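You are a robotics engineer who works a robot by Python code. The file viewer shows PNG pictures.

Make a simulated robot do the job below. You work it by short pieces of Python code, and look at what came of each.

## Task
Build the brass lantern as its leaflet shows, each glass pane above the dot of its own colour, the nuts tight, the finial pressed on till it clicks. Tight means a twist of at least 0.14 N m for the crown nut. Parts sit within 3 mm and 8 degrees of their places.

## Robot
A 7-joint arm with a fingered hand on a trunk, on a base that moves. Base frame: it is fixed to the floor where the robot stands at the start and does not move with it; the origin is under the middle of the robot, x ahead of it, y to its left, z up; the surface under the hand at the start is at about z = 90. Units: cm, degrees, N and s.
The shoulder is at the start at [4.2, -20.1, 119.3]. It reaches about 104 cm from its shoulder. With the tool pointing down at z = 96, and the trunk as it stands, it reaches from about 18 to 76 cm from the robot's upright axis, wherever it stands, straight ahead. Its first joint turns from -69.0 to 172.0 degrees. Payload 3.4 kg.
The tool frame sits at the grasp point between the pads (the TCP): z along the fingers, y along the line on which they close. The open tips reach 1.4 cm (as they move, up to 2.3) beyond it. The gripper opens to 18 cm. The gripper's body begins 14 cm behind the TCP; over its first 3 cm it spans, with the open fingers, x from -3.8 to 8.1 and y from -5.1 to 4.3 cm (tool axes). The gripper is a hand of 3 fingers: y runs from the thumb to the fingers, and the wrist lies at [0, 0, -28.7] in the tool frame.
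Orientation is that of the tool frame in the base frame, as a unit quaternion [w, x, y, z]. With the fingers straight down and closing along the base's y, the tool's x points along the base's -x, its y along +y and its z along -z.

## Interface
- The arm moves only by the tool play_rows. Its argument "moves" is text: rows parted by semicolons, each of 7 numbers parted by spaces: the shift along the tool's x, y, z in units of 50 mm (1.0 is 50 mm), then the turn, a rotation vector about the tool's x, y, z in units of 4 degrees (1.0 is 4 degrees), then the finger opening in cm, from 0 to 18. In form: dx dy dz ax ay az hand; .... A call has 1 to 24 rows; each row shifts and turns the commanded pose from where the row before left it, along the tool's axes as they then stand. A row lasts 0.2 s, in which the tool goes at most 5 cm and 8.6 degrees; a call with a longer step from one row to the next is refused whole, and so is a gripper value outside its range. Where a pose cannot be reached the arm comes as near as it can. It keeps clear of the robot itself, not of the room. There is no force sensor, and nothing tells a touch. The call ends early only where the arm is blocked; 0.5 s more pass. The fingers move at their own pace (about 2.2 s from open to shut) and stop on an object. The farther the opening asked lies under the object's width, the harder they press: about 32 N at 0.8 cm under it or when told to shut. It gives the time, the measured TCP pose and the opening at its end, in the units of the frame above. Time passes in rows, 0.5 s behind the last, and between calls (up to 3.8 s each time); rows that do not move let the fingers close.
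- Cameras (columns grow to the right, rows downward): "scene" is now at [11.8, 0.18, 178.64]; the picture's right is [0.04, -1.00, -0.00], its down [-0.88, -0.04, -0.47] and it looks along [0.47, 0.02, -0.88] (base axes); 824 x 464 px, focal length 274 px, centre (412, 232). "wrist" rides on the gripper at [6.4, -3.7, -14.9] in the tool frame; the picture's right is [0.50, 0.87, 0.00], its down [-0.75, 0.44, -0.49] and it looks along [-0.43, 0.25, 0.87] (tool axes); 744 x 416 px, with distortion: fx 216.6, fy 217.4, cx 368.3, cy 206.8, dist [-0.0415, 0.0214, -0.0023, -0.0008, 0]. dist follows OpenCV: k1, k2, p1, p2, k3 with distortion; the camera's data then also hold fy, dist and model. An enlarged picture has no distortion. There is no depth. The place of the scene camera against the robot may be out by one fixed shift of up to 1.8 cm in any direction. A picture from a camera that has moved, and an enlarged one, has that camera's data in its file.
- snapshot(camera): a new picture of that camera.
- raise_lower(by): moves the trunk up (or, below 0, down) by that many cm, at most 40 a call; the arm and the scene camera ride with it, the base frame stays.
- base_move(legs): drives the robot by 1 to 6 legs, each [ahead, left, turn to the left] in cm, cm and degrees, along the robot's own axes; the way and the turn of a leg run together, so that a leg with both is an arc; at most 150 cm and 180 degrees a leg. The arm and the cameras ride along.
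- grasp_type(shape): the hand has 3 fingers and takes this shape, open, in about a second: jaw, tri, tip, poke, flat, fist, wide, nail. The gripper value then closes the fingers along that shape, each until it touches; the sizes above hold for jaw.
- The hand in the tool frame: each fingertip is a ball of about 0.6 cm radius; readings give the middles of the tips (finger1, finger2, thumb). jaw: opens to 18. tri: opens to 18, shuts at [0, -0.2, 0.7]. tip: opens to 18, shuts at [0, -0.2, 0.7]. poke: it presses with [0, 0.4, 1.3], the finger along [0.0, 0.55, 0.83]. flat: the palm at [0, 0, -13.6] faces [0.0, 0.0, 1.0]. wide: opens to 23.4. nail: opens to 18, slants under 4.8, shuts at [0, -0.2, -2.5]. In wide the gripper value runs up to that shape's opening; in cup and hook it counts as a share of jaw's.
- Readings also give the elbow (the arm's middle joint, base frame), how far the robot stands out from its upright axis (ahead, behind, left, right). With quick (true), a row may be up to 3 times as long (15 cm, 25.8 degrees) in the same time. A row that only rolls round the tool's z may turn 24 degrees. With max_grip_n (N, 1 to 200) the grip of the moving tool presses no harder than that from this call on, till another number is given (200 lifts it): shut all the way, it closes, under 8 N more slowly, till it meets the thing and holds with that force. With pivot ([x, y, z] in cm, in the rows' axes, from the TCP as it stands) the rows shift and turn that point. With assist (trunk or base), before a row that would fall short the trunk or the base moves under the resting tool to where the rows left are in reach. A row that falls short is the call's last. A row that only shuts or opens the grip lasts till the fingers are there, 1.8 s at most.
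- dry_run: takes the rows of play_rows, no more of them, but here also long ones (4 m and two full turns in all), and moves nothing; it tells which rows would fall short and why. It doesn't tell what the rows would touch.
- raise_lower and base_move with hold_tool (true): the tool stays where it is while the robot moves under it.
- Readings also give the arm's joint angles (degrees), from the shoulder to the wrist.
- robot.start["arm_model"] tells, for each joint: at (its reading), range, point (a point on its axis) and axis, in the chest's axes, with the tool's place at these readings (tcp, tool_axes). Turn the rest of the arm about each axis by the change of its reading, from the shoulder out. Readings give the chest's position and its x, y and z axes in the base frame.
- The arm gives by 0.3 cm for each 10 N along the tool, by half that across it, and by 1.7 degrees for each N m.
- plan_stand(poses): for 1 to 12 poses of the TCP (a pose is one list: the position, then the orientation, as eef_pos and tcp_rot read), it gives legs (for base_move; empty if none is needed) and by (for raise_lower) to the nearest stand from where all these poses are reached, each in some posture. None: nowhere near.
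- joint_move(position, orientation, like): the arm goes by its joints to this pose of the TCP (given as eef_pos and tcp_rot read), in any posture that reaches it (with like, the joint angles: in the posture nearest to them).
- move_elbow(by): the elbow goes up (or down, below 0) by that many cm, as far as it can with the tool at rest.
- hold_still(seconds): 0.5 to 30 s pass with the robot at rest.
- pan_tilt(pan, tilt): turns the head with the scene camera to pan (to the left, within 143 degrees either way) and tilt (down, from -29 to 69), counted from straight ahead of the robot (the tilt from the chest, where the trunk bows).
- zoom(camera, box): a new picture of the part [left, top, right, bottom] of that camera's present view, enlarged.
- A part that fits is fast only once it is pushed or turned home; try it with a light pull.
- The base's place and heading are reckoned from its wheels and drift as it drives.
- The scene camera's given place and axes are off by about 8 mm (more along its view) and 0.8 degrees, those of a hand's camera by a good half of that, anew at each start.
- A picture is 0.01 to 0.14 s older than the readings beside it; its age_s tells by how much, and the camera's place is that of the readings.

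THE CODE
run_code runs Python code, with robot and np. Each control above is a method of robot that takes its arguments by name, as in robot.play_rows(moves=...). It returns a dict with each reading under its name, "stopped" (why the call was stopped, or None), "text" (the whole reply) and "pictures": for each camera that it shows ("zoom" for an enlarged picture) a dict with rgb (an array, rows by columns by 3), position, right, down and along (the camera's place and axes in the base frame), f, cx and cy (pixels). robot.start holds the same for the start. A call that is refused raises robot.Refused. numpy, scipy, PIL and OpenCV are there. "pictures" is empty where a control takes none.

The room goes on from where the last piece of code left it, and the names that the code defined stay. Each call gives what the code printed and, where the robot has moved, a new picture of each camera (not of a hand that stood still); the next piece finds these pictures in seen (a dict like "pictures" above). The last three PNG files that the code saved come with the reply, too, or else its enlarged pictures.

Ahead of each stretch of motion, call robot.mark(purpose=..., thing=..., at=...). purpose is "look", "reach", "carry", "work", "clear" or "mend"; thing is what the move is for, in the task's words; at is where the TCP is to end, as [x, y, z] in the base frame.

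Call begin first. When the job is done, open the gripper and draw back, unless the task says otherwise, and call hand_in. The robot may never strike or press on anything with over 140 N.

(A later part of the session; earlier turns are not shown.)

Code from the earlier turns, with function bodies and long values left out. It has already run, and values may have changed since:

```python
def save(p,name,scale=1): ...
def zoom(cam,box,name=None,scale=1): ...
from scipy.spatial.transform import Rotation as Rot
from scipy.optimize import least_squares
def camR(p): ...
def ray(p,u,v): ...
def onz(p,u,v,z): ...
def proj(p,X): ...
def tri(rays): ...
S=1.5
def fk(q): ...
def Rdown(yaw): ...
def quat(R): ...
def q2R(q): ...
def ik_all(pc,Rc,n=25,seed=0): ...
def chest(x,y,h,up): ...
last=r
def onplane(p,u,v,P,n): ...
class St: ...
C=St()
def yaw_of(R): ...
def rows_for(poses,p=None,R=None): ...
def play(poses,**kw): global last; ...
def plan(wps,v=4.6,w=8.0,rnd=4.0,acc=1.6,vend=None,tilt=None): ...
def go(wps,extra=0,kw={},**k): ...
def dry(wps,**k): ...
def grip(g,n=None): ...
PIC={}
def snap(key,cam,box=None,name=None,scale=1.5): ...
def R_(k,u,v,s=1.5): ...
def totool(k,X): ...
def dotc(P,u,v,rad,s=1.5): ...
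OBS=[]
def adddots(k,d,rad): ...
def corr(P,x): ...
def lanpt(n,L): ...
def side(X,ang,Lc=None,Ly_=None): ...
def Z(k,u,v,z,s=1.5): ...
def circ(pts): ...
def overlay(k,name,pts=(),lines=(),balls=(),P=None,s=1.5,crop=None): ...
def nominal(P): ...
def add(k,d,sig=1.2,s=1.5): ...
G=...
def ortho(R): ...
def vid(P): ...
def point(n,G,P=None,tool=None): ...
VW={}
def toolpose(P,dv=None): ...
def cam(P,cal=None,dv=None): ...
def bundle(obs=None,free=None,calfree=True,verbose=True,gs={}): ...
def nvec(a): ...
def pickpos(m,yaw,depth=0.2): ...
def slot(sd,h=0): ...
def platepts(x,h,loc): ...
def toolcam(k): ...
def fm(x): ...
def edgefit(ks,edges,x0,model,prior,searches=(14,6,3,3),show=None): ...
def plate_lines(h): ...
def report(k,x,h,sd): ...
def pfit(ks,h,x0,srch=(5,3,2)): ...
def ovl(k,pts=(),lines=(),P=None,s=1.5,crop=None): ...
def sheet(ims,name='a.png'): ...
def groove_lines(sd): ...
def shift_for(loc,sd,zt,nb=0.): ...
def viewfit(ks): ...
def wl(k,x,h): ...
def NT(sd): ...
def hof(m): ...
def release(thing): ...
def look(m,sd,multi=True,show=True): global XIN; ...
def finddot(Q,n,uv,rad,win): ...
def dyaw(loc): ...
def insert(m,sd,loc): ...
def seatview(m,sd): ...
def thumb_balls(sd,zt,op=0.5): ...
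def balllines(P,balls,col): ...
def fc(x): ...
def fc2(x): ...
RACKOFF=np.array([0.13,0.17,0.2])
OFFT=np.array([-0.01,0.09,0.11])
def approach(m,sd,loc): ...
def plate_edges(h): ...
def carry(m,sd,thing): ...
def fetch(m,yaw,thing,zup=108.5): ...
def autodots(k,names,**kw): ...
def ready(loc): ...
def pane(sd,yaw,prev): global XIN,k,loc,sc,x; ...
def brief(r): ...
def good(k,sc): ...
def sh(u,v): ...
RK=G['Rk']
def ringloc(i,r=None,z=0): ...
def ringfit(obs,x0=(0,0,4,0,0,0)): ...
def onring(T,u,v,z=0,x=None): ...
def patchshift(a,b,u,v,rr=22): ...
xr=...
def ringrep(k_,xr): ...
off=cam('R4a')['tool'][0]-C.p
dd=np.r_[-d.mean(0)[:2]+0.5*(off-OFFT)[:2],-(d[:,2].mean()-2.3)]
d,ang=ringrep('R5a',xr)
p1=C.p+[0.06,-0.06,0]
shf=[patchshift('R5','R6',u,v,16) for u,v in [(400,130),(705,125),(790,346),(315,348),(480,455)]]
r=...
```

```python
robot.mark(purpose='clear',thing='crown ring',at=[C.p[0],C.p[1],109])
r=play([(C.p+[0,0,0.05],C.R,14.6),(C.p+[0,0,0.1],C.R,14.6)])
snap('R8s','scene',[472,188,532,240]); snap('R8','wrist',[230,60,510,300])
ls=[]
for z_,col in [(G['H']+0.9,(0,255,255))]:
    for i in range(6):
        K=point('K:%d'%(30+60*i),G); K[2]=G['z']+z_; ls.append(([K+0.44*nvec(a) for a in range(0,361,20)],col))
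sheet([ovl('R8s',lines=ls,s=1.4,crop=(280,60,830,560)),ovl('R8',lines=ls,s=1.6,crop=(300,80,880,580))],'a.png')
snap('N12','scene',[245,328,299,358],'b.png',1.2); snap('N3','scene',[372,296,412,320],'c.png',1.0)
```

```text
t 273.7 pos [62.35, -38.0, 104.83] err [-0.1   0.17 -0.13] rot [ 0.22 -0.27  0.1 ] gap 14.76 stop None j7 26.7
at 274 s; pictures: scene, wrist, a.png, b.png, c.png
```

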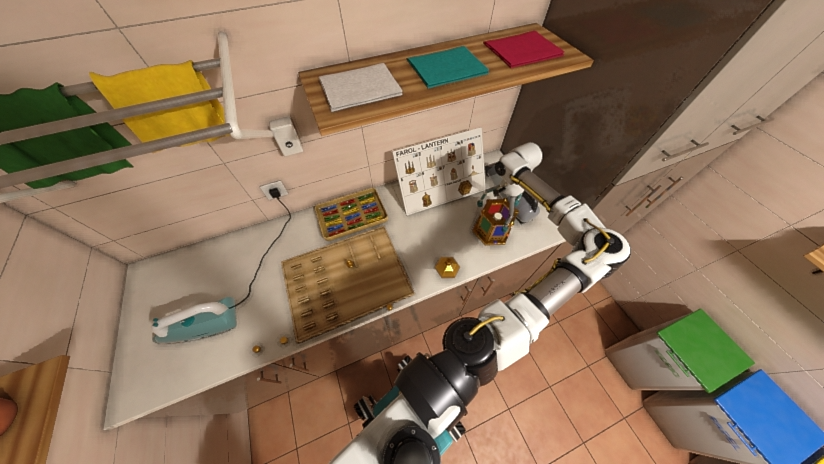

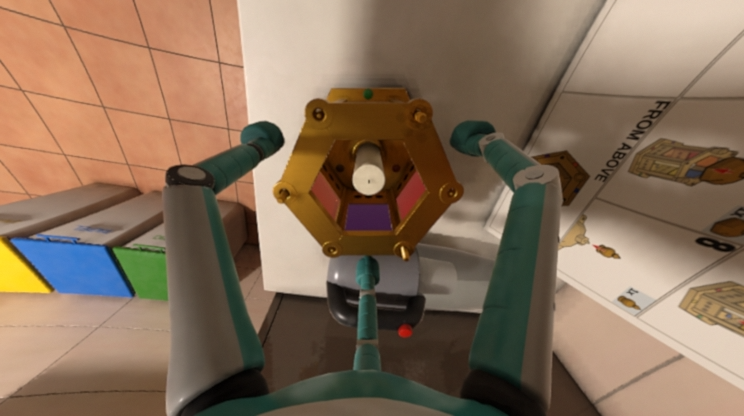

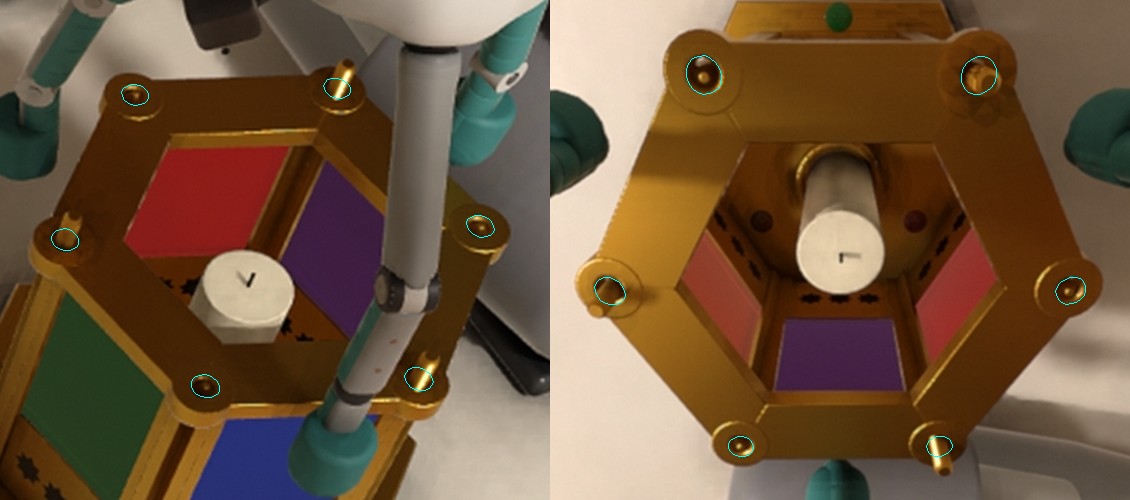

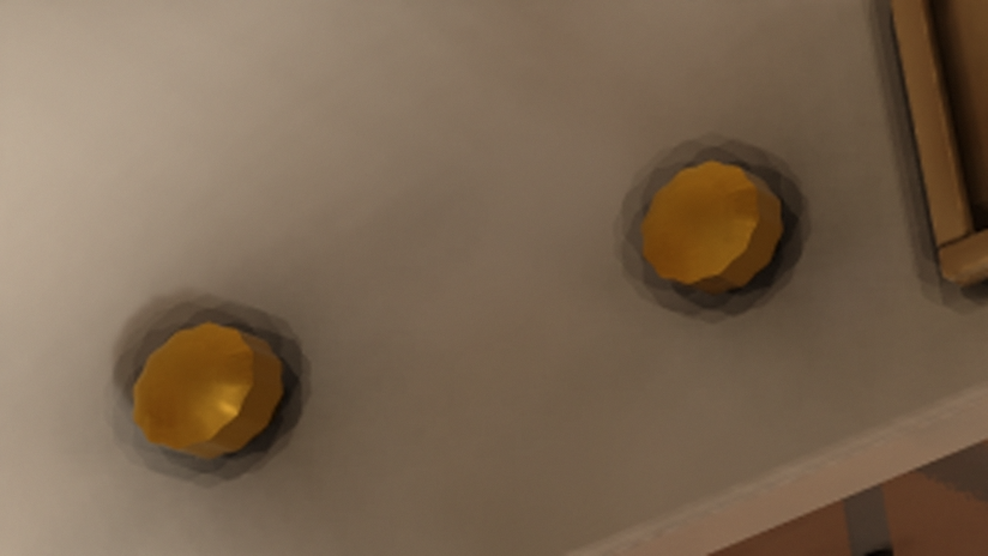

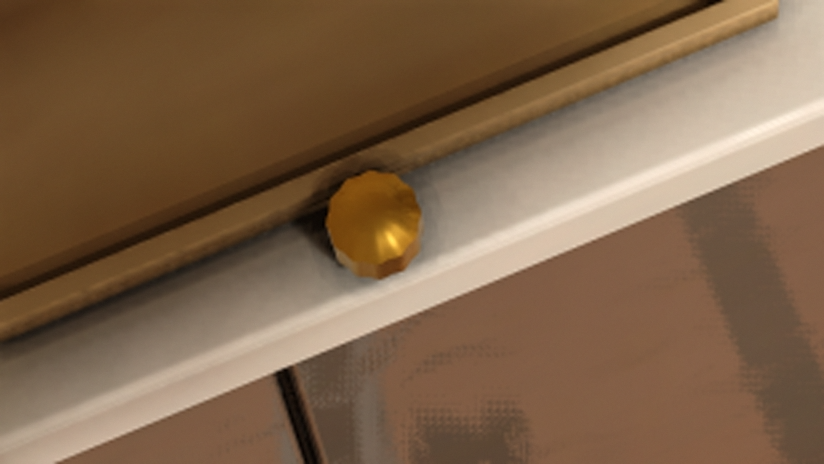

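```python
n2=tri([ray(cam('N12'),711/1.2,227/1.2),ray(cam('V1full'),403,70.5),ray(cam('c1full'),571,139)]); n1=tri([ray(cam('N12'),208/1.2,391/1.2),ray(cam('c1full'),639,146)]); n3=tri([ray(cam('N3'),374,224),ray(cam('c1full'),279,102)]); print(n1,n2,n3)
NUT={1:n1[0],2:n2[0],3:n3[0]}
robot.mark(purpose='reach',thing='crown nut 1',at=list(NUT[2]+[0,0,0.6]))
hov=NUT[2]+[0,0,5]-RACKOFF
wps=[([C.p[0],C.p[1],109.5],C.yaw,14.6),([54,2,108],55,5),([39,48,102],120,3.8),(hov,129,3.8)]
dry(wps,rnd=[2.5,15,4],v=4.9,acc=1.5,vend=0.9)
r=go(wps,rnd=[2.5,15,4],v=4.9,acc=1.5,vend=0.9)
snap('n2h','wrist',[325,130,415,200],'a.png'); snap('n2hw','wrist',[150,60,600,310],'b.png'); print(r['joint angles'])
```

```text
(array([36.686, 62.068, 91.085]), [0.02, 0.02]) (array([37.303, 52.695, 90.9  ]), [0.14, 0.09, 0.07]) (array([39.507, 13.509, 91.233]), [0.01, 0.01])
25 rows
every row is in reach
fingertips at the last pose, as now bent (base frame): [[29.5, 51.2, 95.7], [40.3, 59.7, 95.7], [42.2, 46.0, 95.7]]
t 280.3 pos [37.15, 52.85, 95.92] err [-0.02  0.32  0.22] rot [ 0.29 -0.14  0.01] gap 3.69 stop None j7 -9.8
[74.4, 3.2, -88.4, 96.9, 73.9, -92.4, -9.8]
at 280 s; pictures: scene, wrist, a.png, b.png
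```

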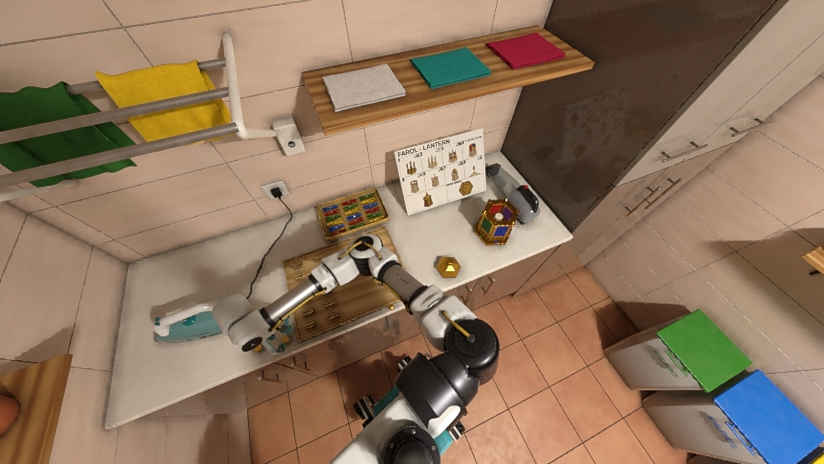

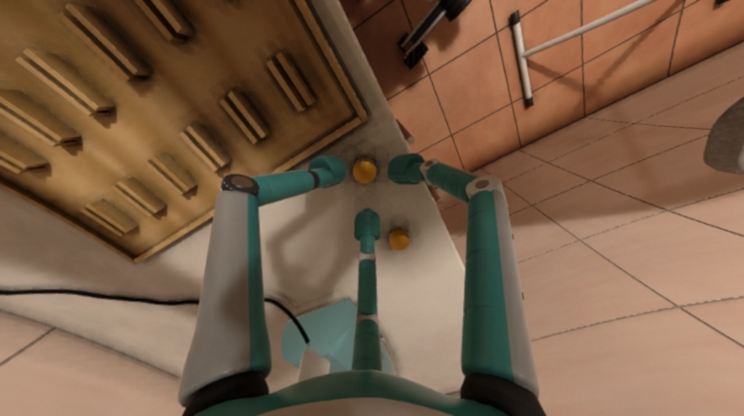

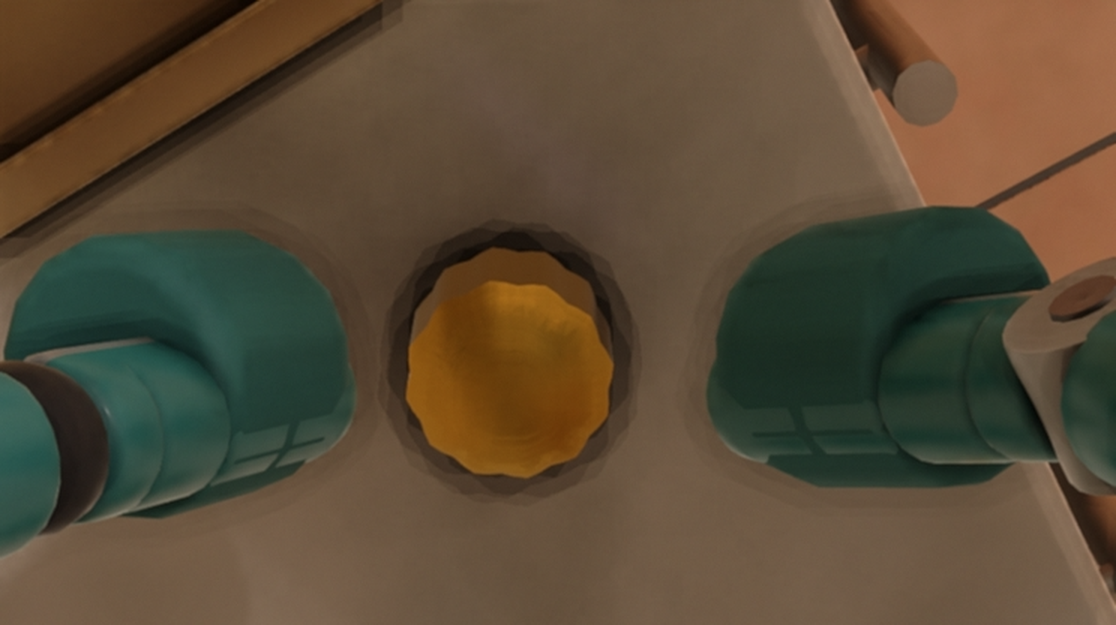

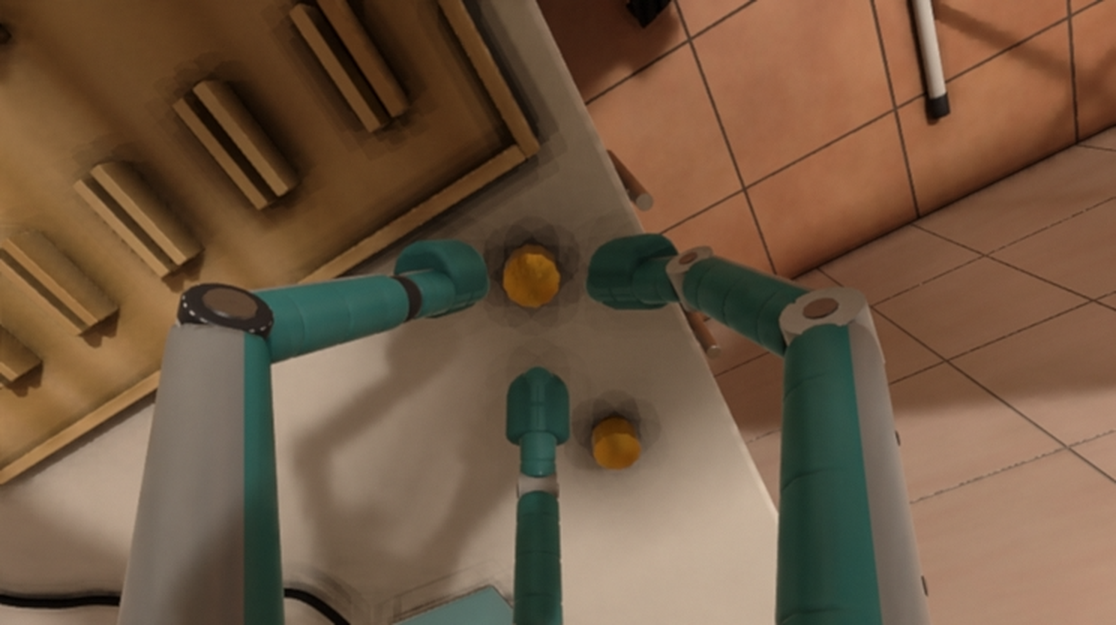

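```python
snap('n1h','wrist',[370,218,430,260],'a.png')
Xt,e=tri([ray(cam('n2h'),510/S,379/S),ray(cam('N12'),700/1.2,222/1.2)]); print('band top centre',Xt,e)
Q=cam('n2h')
for z_ in (91.3,91.8,92.3):
    c_=circ([onz(Q,u/S,v/S,z_) for u,v in [(406,385),(614,370),(524,478),(497,281),(423,440),(605,425),(546,287),(445,303),(577,467),(467,470)]]); print(z_,c_,'lower edge',[ (round(zz,1),round(np.linalg.norm(onz(Q,497/S,247/S,zz)[:2]-c_[:2]),2)) for zz in (z_-1.4,z_-1.2,z_-1.0,z_-0.8)])
print('tray corner top',tri([ray(cam('n2hw'),541/S,150/S),ray(cam('V1full'),361,95),ray(cam('N12'),945/1.2,280/1.2)]))
```

```text
band top centre [37.327 52.651 91.765] [0.04, 0.04]
91.3 [37.396 52.904  1.176] lower edge [(89.9, np.float64(1.15)), (90.1, np.float64(1.21)), (90.3, np.float64(1.27)), (90.5, np.float64(1.33))]
91.8 [37.322 52.734  1.148] lower edge [(90.4, np.float64(1.11)), (90.6, np.float64(1.17)), (90.8, np.float64(1.23)), (91.0, np.float64(1.29))]
92.3 [37.248 52.564  1.119] lower edge [(90.9, np.float64(1.08)), (91.1, np.float64(1.13)), (91.3, np.float64(1.19)), (91.5, np.float64(1.25))]
tray corner top (array([35.361, 48.468, 90.5  ]), [0.09, 0.06, 0.05])
at 280 s; pictures: a.png
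```

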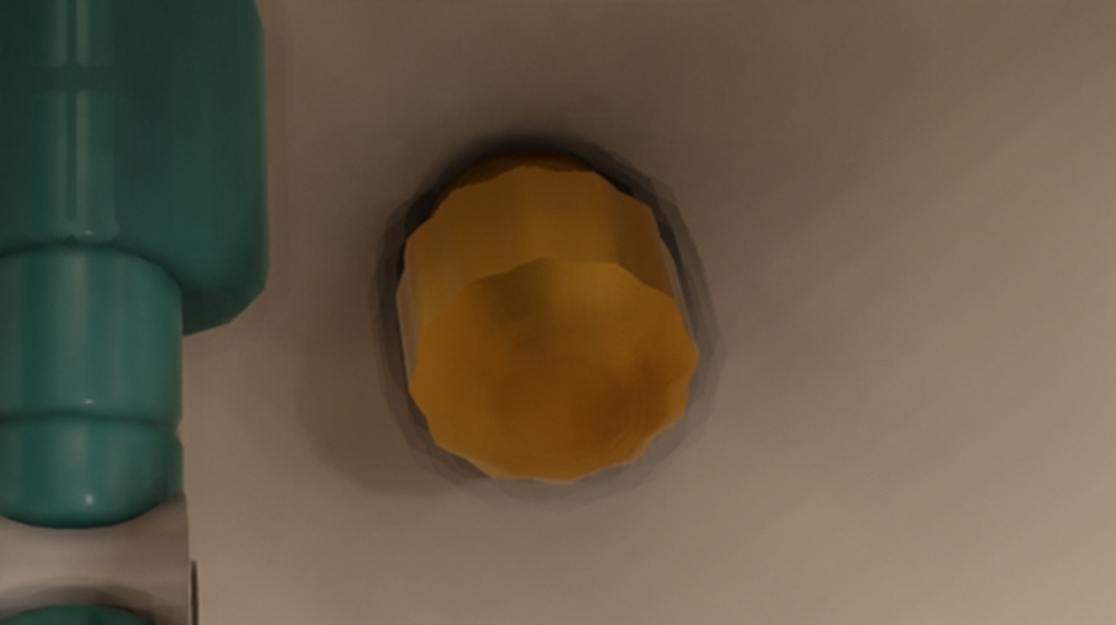

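```python
p,Rt=cam('n2h')['tool']; print('true-cmd',p-C.p)
tgt=np.array([37.32,52.72,91.98])-0.5*(p-C.p)-0.5*RACKOFF; print(tgt)
r=go([(tgt,None,3.4)],v=1.5,acc=0.8,vend=0.5)
r=grip(0,12); print(r['fingertips'])
snap('n2g','wrist',[330,150,406,215],'a.png')
```

```text
true-cmd [-0.063  0.388  0.233]
[37.286 52.441 91.764]
t 281.8 pos [37.35, 52.68, 92.0] err [0.06 0.24 0.24] rot [ 0.29 -0.14  0.01] gap 3.3 stop None j7 -11.2
t 283.0 pos [37.39, 52.67, 91.98] err [0.1  0.23 0.22] rot [ 0.29 -0.14  0.01] gap 1.82 stop None j7 -11.2
[[1.24, 0.83, 0.69], [-1.22, 0.77, 0.62], [-0.03, -1.42, 0.62]]
at 283 s; pictures: scene, wrist, a.png
```

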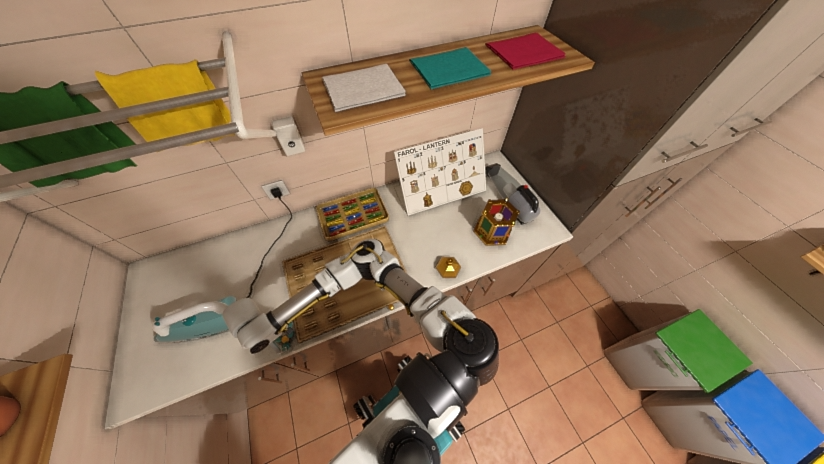

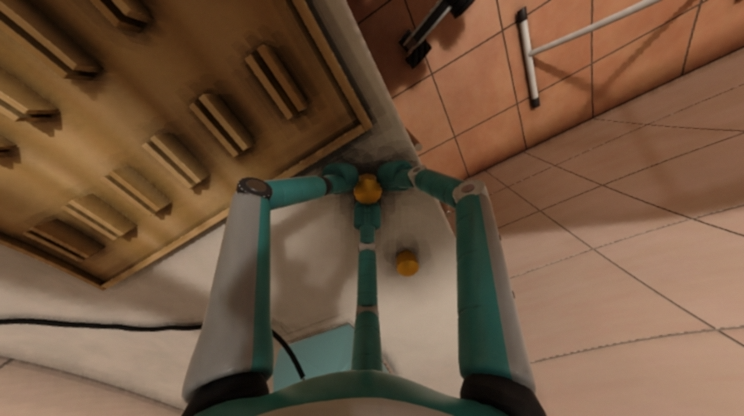

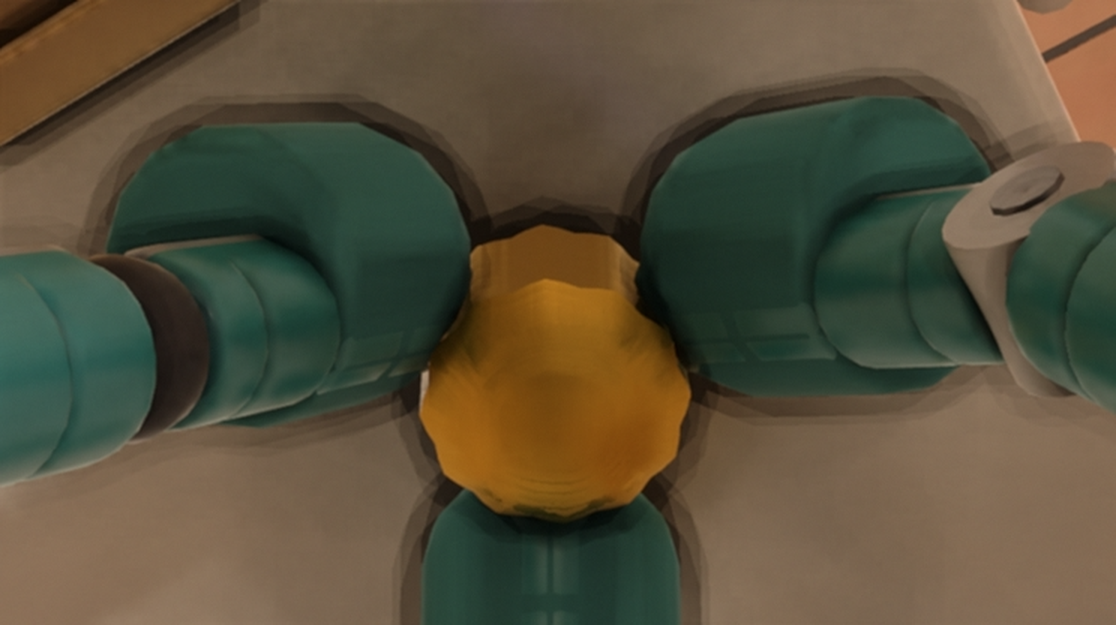

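```python
T=toolcam('n2g'); pts=[(546,279),(419,402),(692,392),(556,521),(441,470),(675,456),(486,510),(622,505),(607,291)]
for z_ in (-0.2,0.1,0.4): print(z_,91.98-z_,circ([onz(T,u/S,v/S,z_) for u,v in pts]))
def stud(a): return point('K:%d'%a,G)
K=stud(90); print(K)
robot.mark(purpose='carry',thing='crown nut 1',at=[K[0],K[1],107.5])
T=K+[0,0,2.0+0.8]-OFFT; p0=C.p.copy()
wps=[(p0+[0,0,8],C.yaw+3,None),([54,8,110],160,None),(T+[0,0,2.2],183,None),(T,184,None)]
dry(wps,rnd=[5,15,2],v=4.9,acc=1.4,vend=0.8)
r=go(wps,rnd=[5,15,2],v=4.9,acc=1.4,vend=0.8)
snap('n2a','wrist',[330,140,406,215],'a.png'); snap('n2w','wrist',[250,80,530,300],'b.png'); snap('n2s','scene',[472,188,532,240],'c.png')
```

```text
-0.2 92.18 [ 0.087 -0.033  1.112]
0.1 91.88000000000001 [-0.034  0.036  1.134]
0.4 91.58 [-0.156  0.105  1.155]
[ 63.974 -31.497 106.136]
24 rows
every row is in reach
fingertips at the last pose, as now bent (base frame): [[63.1, -32.6, 108.1], [63.0, -30.2, 108.1], [65.2, -31.3, 108.3]]
t 289.3 pos [63.87, -31.33, 108.59] err [-0.11  0.26 -0.24] rot [ 0.01 -0.32 -0.27] gap 1.78 stop None j7 -159.6
at 289 s; pictures: scene, wrist, a.png, b.png, c.png
```

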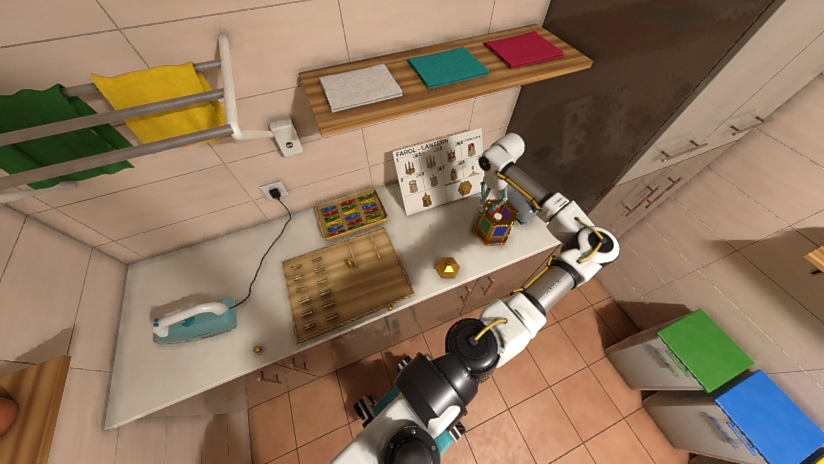

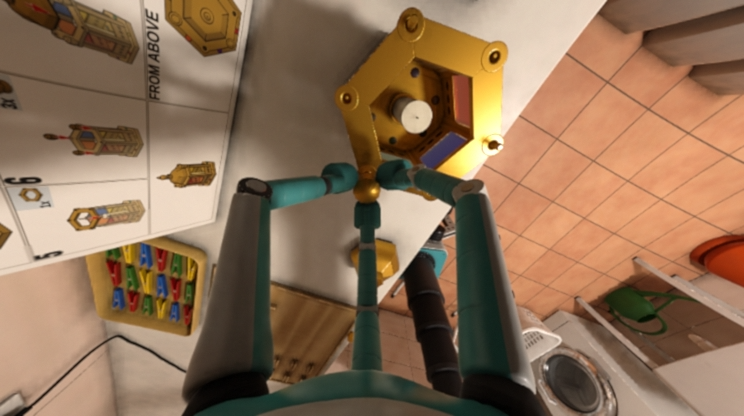

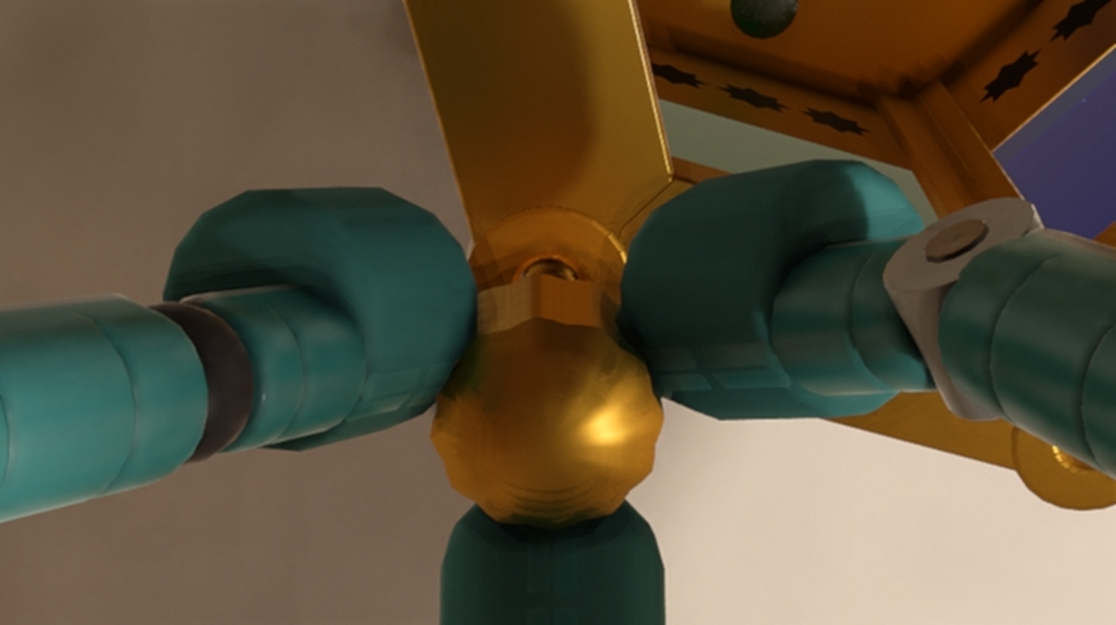

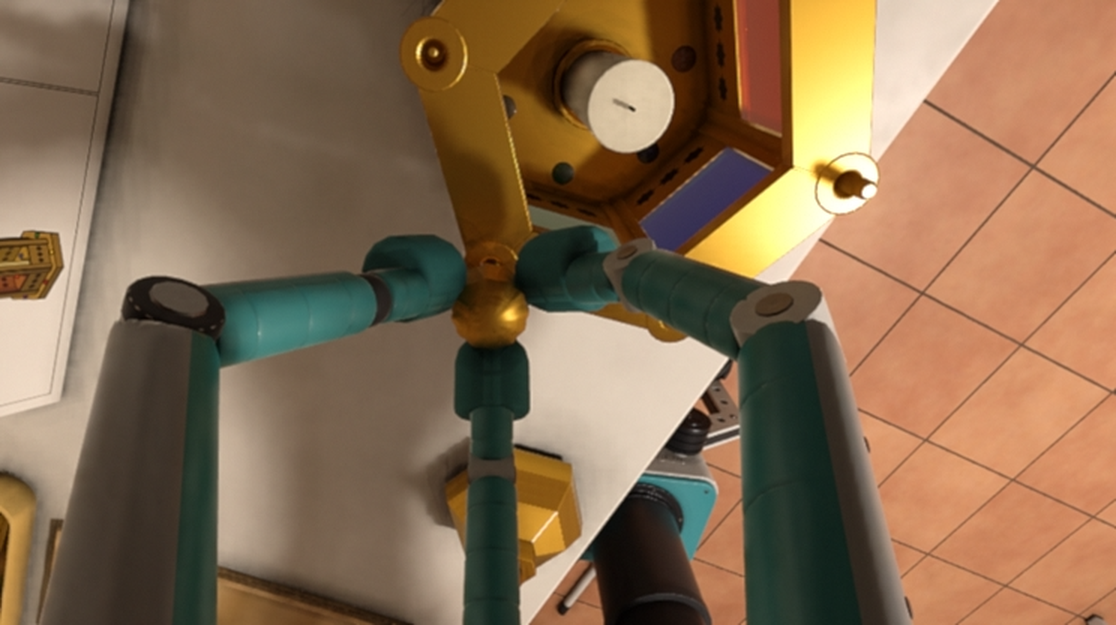

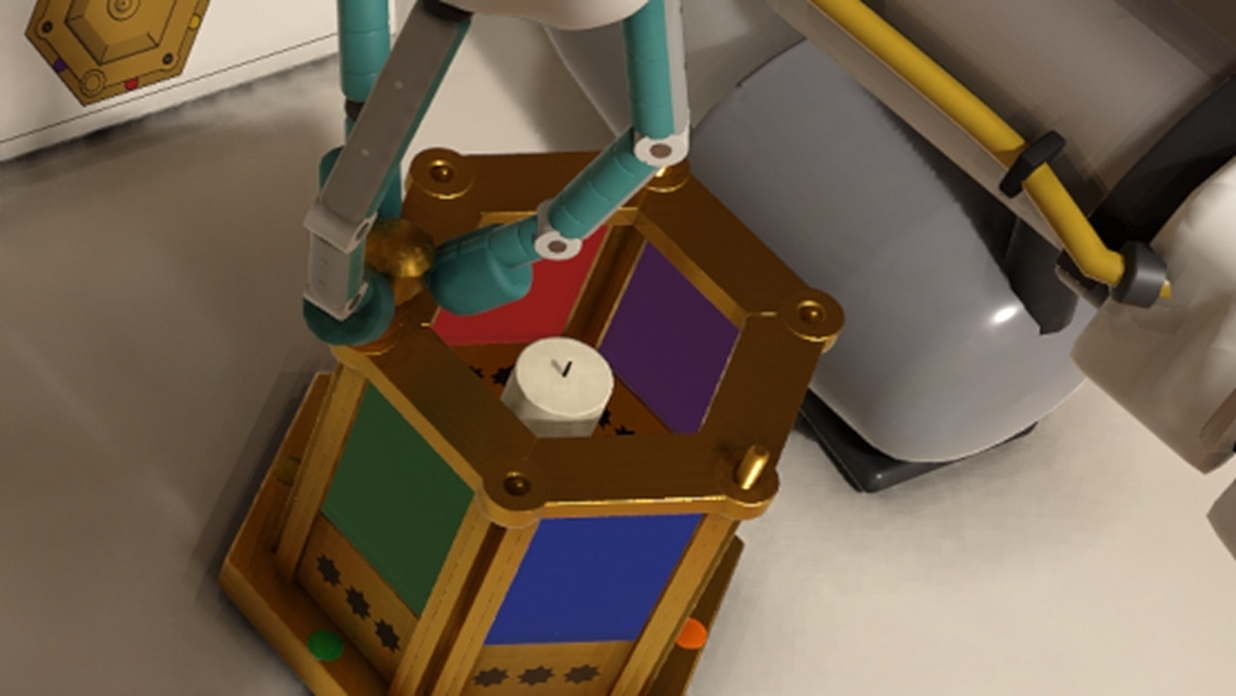

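```python
def kmarks(k_,name='a.png'):
    Q=cam(k_); ls=[]
    for a in range(30,360,60):
        K=point('K:%d'%a,G); ls.append(([K+0.2*nvec(t) for t in range(0,361,30)],(0,255,255))); K=K.copy(); K[2]=G['z']+G['H']+0.9; ls.append(([K+0.945*nvec(t) for t in range(0,361,15)],(255,0,255)))
    return ls
snap('n2r','wrist',[325,2,515,170]); sheet([ovl('n2r',lines=[],s=1.5,crop=(200,0,920,624)),ovl('n2a',lines=kmarks('n2a'),s=1.5,crop=(350,0,750,624))])
print([(a,(proj(cam('n2r'),stud(a))[0]*1.5-[200,0]).round(0).tolist()) for a in (30,330,270,210)])
```

```text
[(30, [85.0, 356.0]), (330, [340.0, 61.0]), (270, [642.0, 197.0]), (210, [660.0, 540.0])]
at 289 s; pictures: a.png
```

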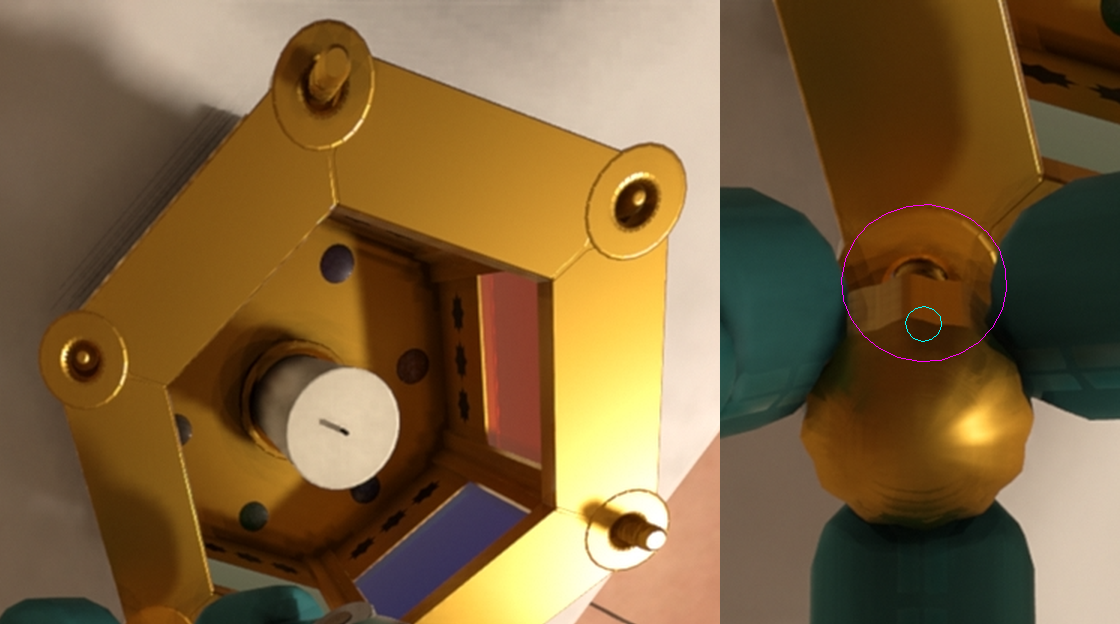

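```python
add('n2r',{'K:30':(284,358),'K:330':(535,62),'K:270':(838,198),'K:210':(856,540),'pi':(539,263),'oi':(613,366),'gi':(453,516)},1.0)
bundle([o for o in OBS if o[0]=='n2r'],free=[],calfree=False)
def nutfit(k_,pts,r=1.14):
    T=toolcam(k_)
    s=least_squares(lambda x:np.r_[[np.linalg.norm(onz(T,u/S,v/S,x[2])[:2]-x[:2])-r for u,v in pts],(x[2]-0.2)*0.05],[0,0,0.2]); print('nut band top in tool',s.x,s.fun.round(2)); return s.x
xn=nutfit('n2a',[(431,428),(664,420),(530,319),(594,326),(447,484),(653,472),(556,527),(492,517),(616,510)])
def nutrep(k_,xn,a):
    p,Rt=cam(k_)['tool']; B=p+Rt@(xn+[0,0,1.8]); print('nut bottom - stud top',B-stud(a),'tool axis - stud',p+Rt@np.array([0,0,2.])-stud(a),'true-cmd',p-C.p); return B-stud(a),p-C.p
dn,off=nutrep('n2r',xn,90)
T=toolcam('n2a'); print('band lower near vertex',[ (z_,np.linalg.norm(onz(T,531/S,278/S,z_)[:2]-xn[:2]).round(2)) for z_ in (1.3,1.45,1.6)])
```

```text
n2r rms 0.54 []
{}
cal {'wrist': array([ 0.071,  0.489, -0.844,  0.553,  0.014,  0.055]), 'scene': array([ 0.185,  0.95 , -1.163,  0.681,  0.147,  0.097])} sd [0.001 0.001 0.001 0.001 0.001 0.001]
('wrist', 289.3) [-0.03  -0.043  0.056  0.085 -0.004 -0.026]
nut band top in tool [-0.038 -0.041  0.205] [-0.01  0.   -0.01  0.    0.03  0.02 -0.03 -0.    0.    0.  ]
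nut bottom - stud top [-0.061  0.108  0.613] tool axis - stud [-0.099  0.067  0.618] true-cmd [-0.119  0.152 -0.072]
band lower near vertex [(1.3, np.float64(1.14)), (1.45, np.float64(1.08)), (1.6, np.float64(1.03))]
at 289 s; pictures: none, as the robot has not moved
```

```python
p1=C.p+[0.07,-0.07,0]
r=go([(p1+[0,0,-0.3],None,None),(p1+[0,0,-1.1],None,None)],v=0.35,acc=0.25,vend=0.15,rnd=0.05)
def nutlook(tag,name='a.png'):
    snap(tag+'a','wrist',[330,140,406,215]); snap(tag+'r','wrist',[220,0,520,260]); uv=proj(cam(PIC['A2c']|{'f':273.5,'cx':412.,'cy':232.}),C.p-[0,0,1])[0]; snap(tag+'s','scene',[uv[0]-22,uv[1]-13,uv[0]+22,uv[1]+13])
    sheet([ovl(tag+'a',lines=kmarks(tag+'a'),s=1.5,crop=(330,100,780,600)),ovl(tag+'s',s=1.1,crop=(200,0,700,500))],name); print(last['fingertips'])
nutlook('n2b')
```

```text
t 290.9 pos [63.85, -31.35, 107.88] err [-0.2   0.31  0.15] rot [ 0.01 -0.32 -0.27] gap 1.79 stop None j7 -159.8
[[1.17, 0.66, 0.69], [-1.29, 0.69, 0.75], [0.01, -1.48, 0.69]]
at 291 s; pictures: scene, wrist, a.png
```

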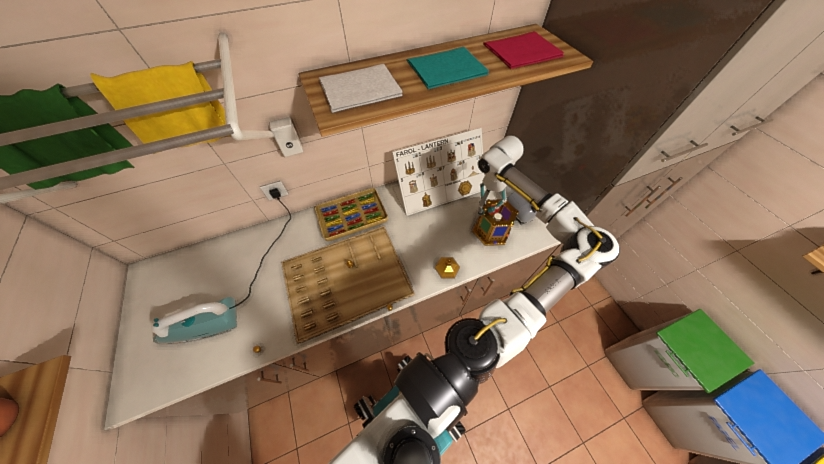

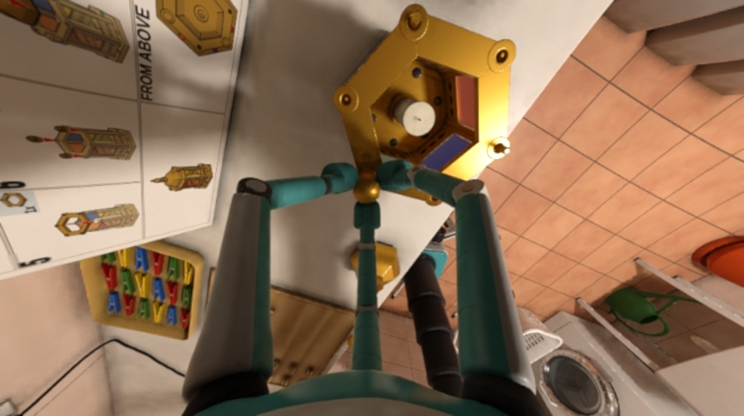

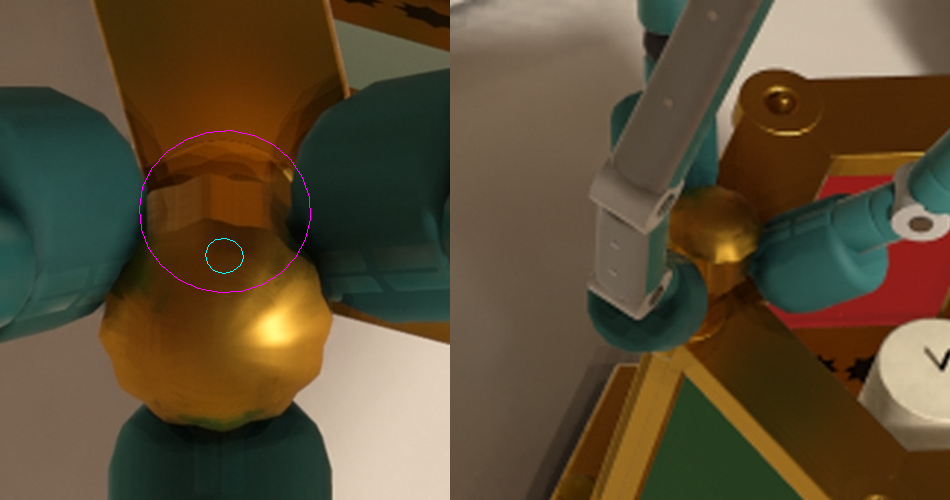

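```python
def ring_edges():
    E=[]; z=G['z']+G['H']+0.9; c=np.array([G['x'],G['y'],z])
    for i in range(6):
        a=G['yaw']+60*i; n_=nvec(a); t_=nvec(a+90)
        E.append((c+4.172*n_+2.4*t_,c+4.172*n_-2.4*t_,.08,.92,9)); E.append((c+6.58*n_+2.6*t_,c+6.58*n_-2.6*t_,.08,.92,7))
        K=c+RK*nvec(a+30)
        for b in range(-75,76,25): q=K+0.945*nvec(a+30+b); tt_=nvec(a+120+b); E.append((q-0.05*tt_,q+0.05*tt_,.5,.5,1))
    return E
def ringview(k_):
    v=vid(PIC[k_]); VW.pop(v,None); Q=cam(k_); p=Q['tool'][0]; E=[]
    for e in ring_edges():   # keep only edges whose top is a true outline or a clear crease from here
        E.append(e)
    def model(x,l): l=np.array(l,float); return (l-p-x[:3])@Rot.from_rotvec(np.radians(x[3:])).as_matrix()+p
    best=None
    for sr in [(8,4,2,2),(4,2,2)]:
        o=edgefit([Q],E,np.zeros(6),model,np.array([.1,.1,.1,.13,.13,.13]),searches=sr)
        if best is None or o[1]*o[2]>best[1]*best[2]: best=o
    VW[v]=best[0]; return best
def nutauto(k_,x0):
    T=toolcam(k_); E=[]
    for b in list(range(40,120,8))+list(range(180,262,8))+list(range(130,175,10))+list(range(-50,-9,8)):
        q=1.115*nvec(b); tt_=nvec(b+90); E.append((q-0.05*tt_,q+0.05*tt_,.5,.5,1))
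    return edgefit([T],E,np.array(x0,float),lambda x,l:np.array(l)+x,np.array([.2,.2,.3]),searches=(9,6,5))
def nutstate(tag,a,show=True):
    global xn
    o=ringview(tag+'r'); o2=nutauto(tag+'a',xn); xn=o2[0]; p,Rt=cam(tag+'r')['tool']; Wn=p+Rt@xn; K=stud(a)
    print(tag,'view',o[0],o[1],round(o[2],2),'| nut in tool',xn,o2[1],round(o2[2],2))
    print('   band top over ring %.3f'%(Wn[2]-G['z']-G['H']-0.9),'xy off',(Wn-K)[:2],'tool axis off',(p+Rt@[0,0,0.7]-K)[:2],'true-cmd',p-C.p,'yaw lag %.2f'%((yaw_of(Rt)-C.yaw+180)%360-180))
    ls=[([p+Rt@(xn+1.115*nvec(t)) for t in range(0,361,10)],(0,255,0))]+kmarks(tag+'a')
    if show: sheet([ovl(tag+'a',lines=ls,s=1.5,crop=(330,100,780,600)),ovl(tag+'s',s=1.1,crop=(200,0,700,500)),ovl(tag+'r',lines=[([e[0],e[1]],(0,255,255)) for e in ring_edges()],s=1.2,crop=(150,0,750,500))])
    return Wn,p
print(VW[vid(PIC['n2r'])],ringview('n2r'),nutauto('n2a',xn))
Wn,p=nutstate('n2b',90)
```

```text
[-0.03  -0.043  0.056  0.085 -0.004 -0.026] (array([-0.017, -0.022, -0.176, -0.982, -0.004, -0.017]), 104, 0.9519230769230769, 0.4949889159764674) (array([-0.065, -0.035,  0.254]), 32, 0.75, 1.1912841734378508)
n2b view [ 0.044 -0.141 -0.03  -0.032 -0.002  0.011] 128 0.98 | nut in tool [-0.07  -0.038  0.223] 32 0.75
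   band top over ring 2.595 xy off [0.005 0.054] tool axis off [-0.026 -0.018] true-cmd [-0.11   0.141  0.008] yaw lag -0.27
at 291 s; pictures: a.png
```

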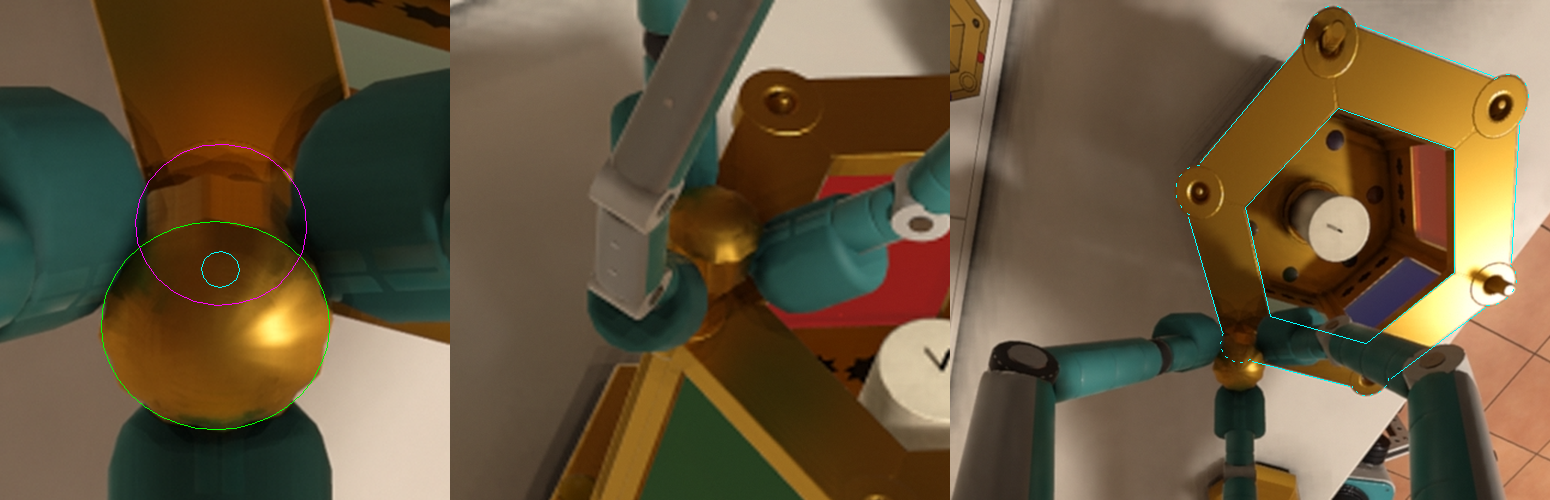

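```python
def roll(total,dz0=0.,dz1=0.,g=None,g_end=None,step=23.5,kw={}):
    """total<0: clockwise seen from above. dz0 first, dz1 at mid-stroke."""
    g=C.g if g is None else g; n=max(1,int(np.ceil((abs(total)-step)/step))); st=[0.5]+[1]*n+[0.5] if abs(total)>step else [0.5,0.5]
    st=np.array(st)/np.sum(st)*total; p=C.p.copy(); y=C.yaw; poses=[]
    if dz0: p=p+[0,0,dz0]; poses.append((p,Rdown(y),g))
    for i,s_ in enumerate(st):
        y+=s_; poses.append((p,Rdown(y),g))
        if dz1 and i==len(st)//2: p=p+[0,0,dz1]; poses.append((p,Rdown(y),g))
    r=play(poses,**kw); C.yaw=y; return r
robot.mark(purpose='work',thing='crown nut 1',at=list(C.p+[0,0,-0.8]))
r=roll(-322,dz0=-0.25,dz1=-0.1)
nutlook('n2c'); Wn,p=nutstate('n2c',90)
```

```text
t 294.9 pos [63.74, -31.47, 107.38] err [-0.31  0.19  0.  ] rot [ 0.21 -0.09 -0.16] gap 1.74 stop None j7 162.2
[[1.31, 0.57, 0.72], [-1.13, 0.66, 0.73], [0.01, -1.48, 0.69]]
n2c view [ 0.026 -0.148 -0.047 -0.006  0.021  0.045] 124 0.96 | nut in tool [-0.063 -0.027  0.209] 30 0.63
   band top over ring 2.225 xy off [-0.094  0.018] tool axis off [-0.071 -0.046] true-cmd [-0.152  0.112 -0.026] yaw lag -0.18
at 295 s; pictures: scene, wrist, a.png
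```

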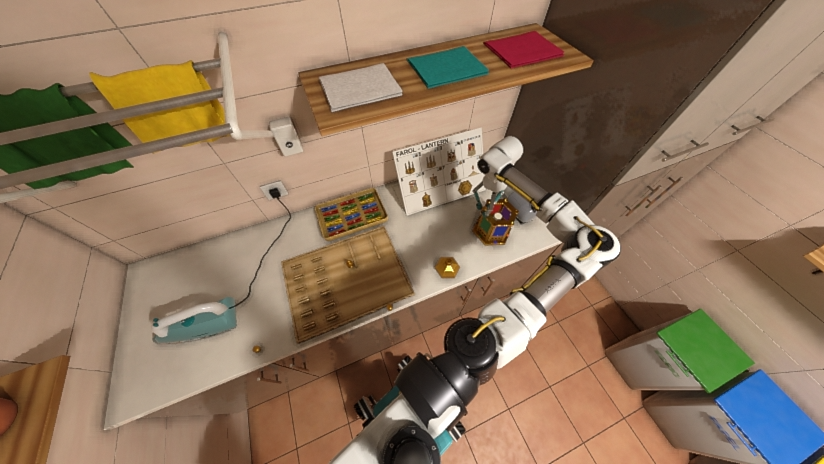

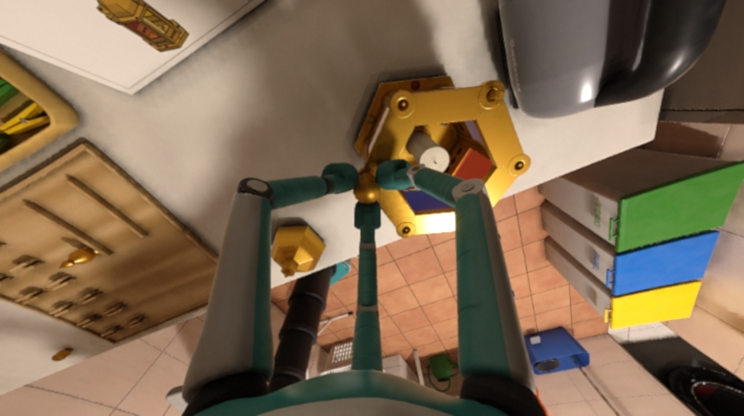

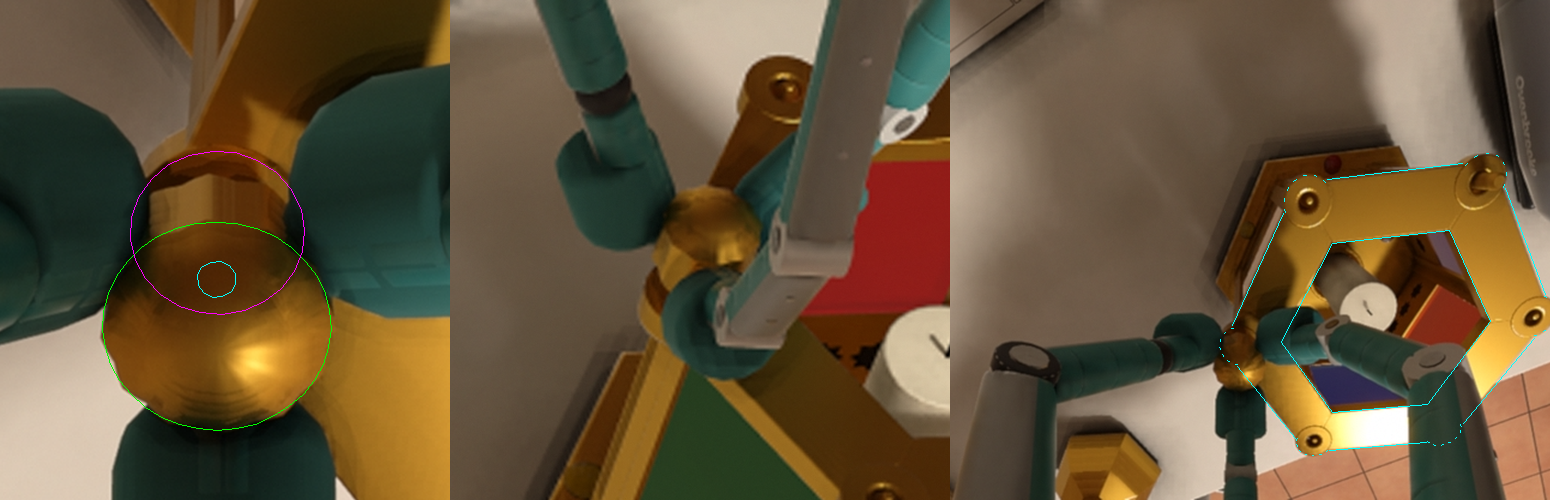

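```python
def rewind(total,dz=0.,dxy=(0,0)):
    n=max(1,int(np.ceil((abs(total)-23.5)/23.5))); st=np.array([0.5]+[1]*n+[0.5]); st=st/st.sum()*total
    p=C.p+[dxy[0],dxy[1],0]; y=C.yaw; poses=[(C.p.copy(),Rdown(y),3.2),(p+[0,0,dz],Rdown(y),3.2)]; p=p+[0,0,dz]
    for s_ in st: y+=s_; poses.append((p,Rdown(y),3.2))
    r=play(poses); C.yaw=y; return r
r=rewind(326,dz=-0.1,dxy=(0.05,0.0))
nutlook('n2d'); Wn,p=nutstate('n2d',90)
```

```text
t 299.8 pos [63.85, -31.48, 107.3] err [-0.25  0.18  0.02] rot [ 0.27 -0.39  0.03] gap 3.22 stop None j7 -164.2
[[2.03, 1.11, 0.7], [-1.88, 1.21, 0.81], [-0.01, -2.29, 0.66]]
n2d view [ 0.093 -0.039  0.013 -0.014  0.019  0.004] 126 0.96 | nut in tool [-0.025  0.088  0.535] 32 0.88
   band top over ring 1.868 xy off [-0.07  0.04] tool axis off [0.021 0.027] true-cmd [-0.113  0.184  0.043] yaw lag 0.05
at 300 s; pictures: scene, wrist, a.png
```

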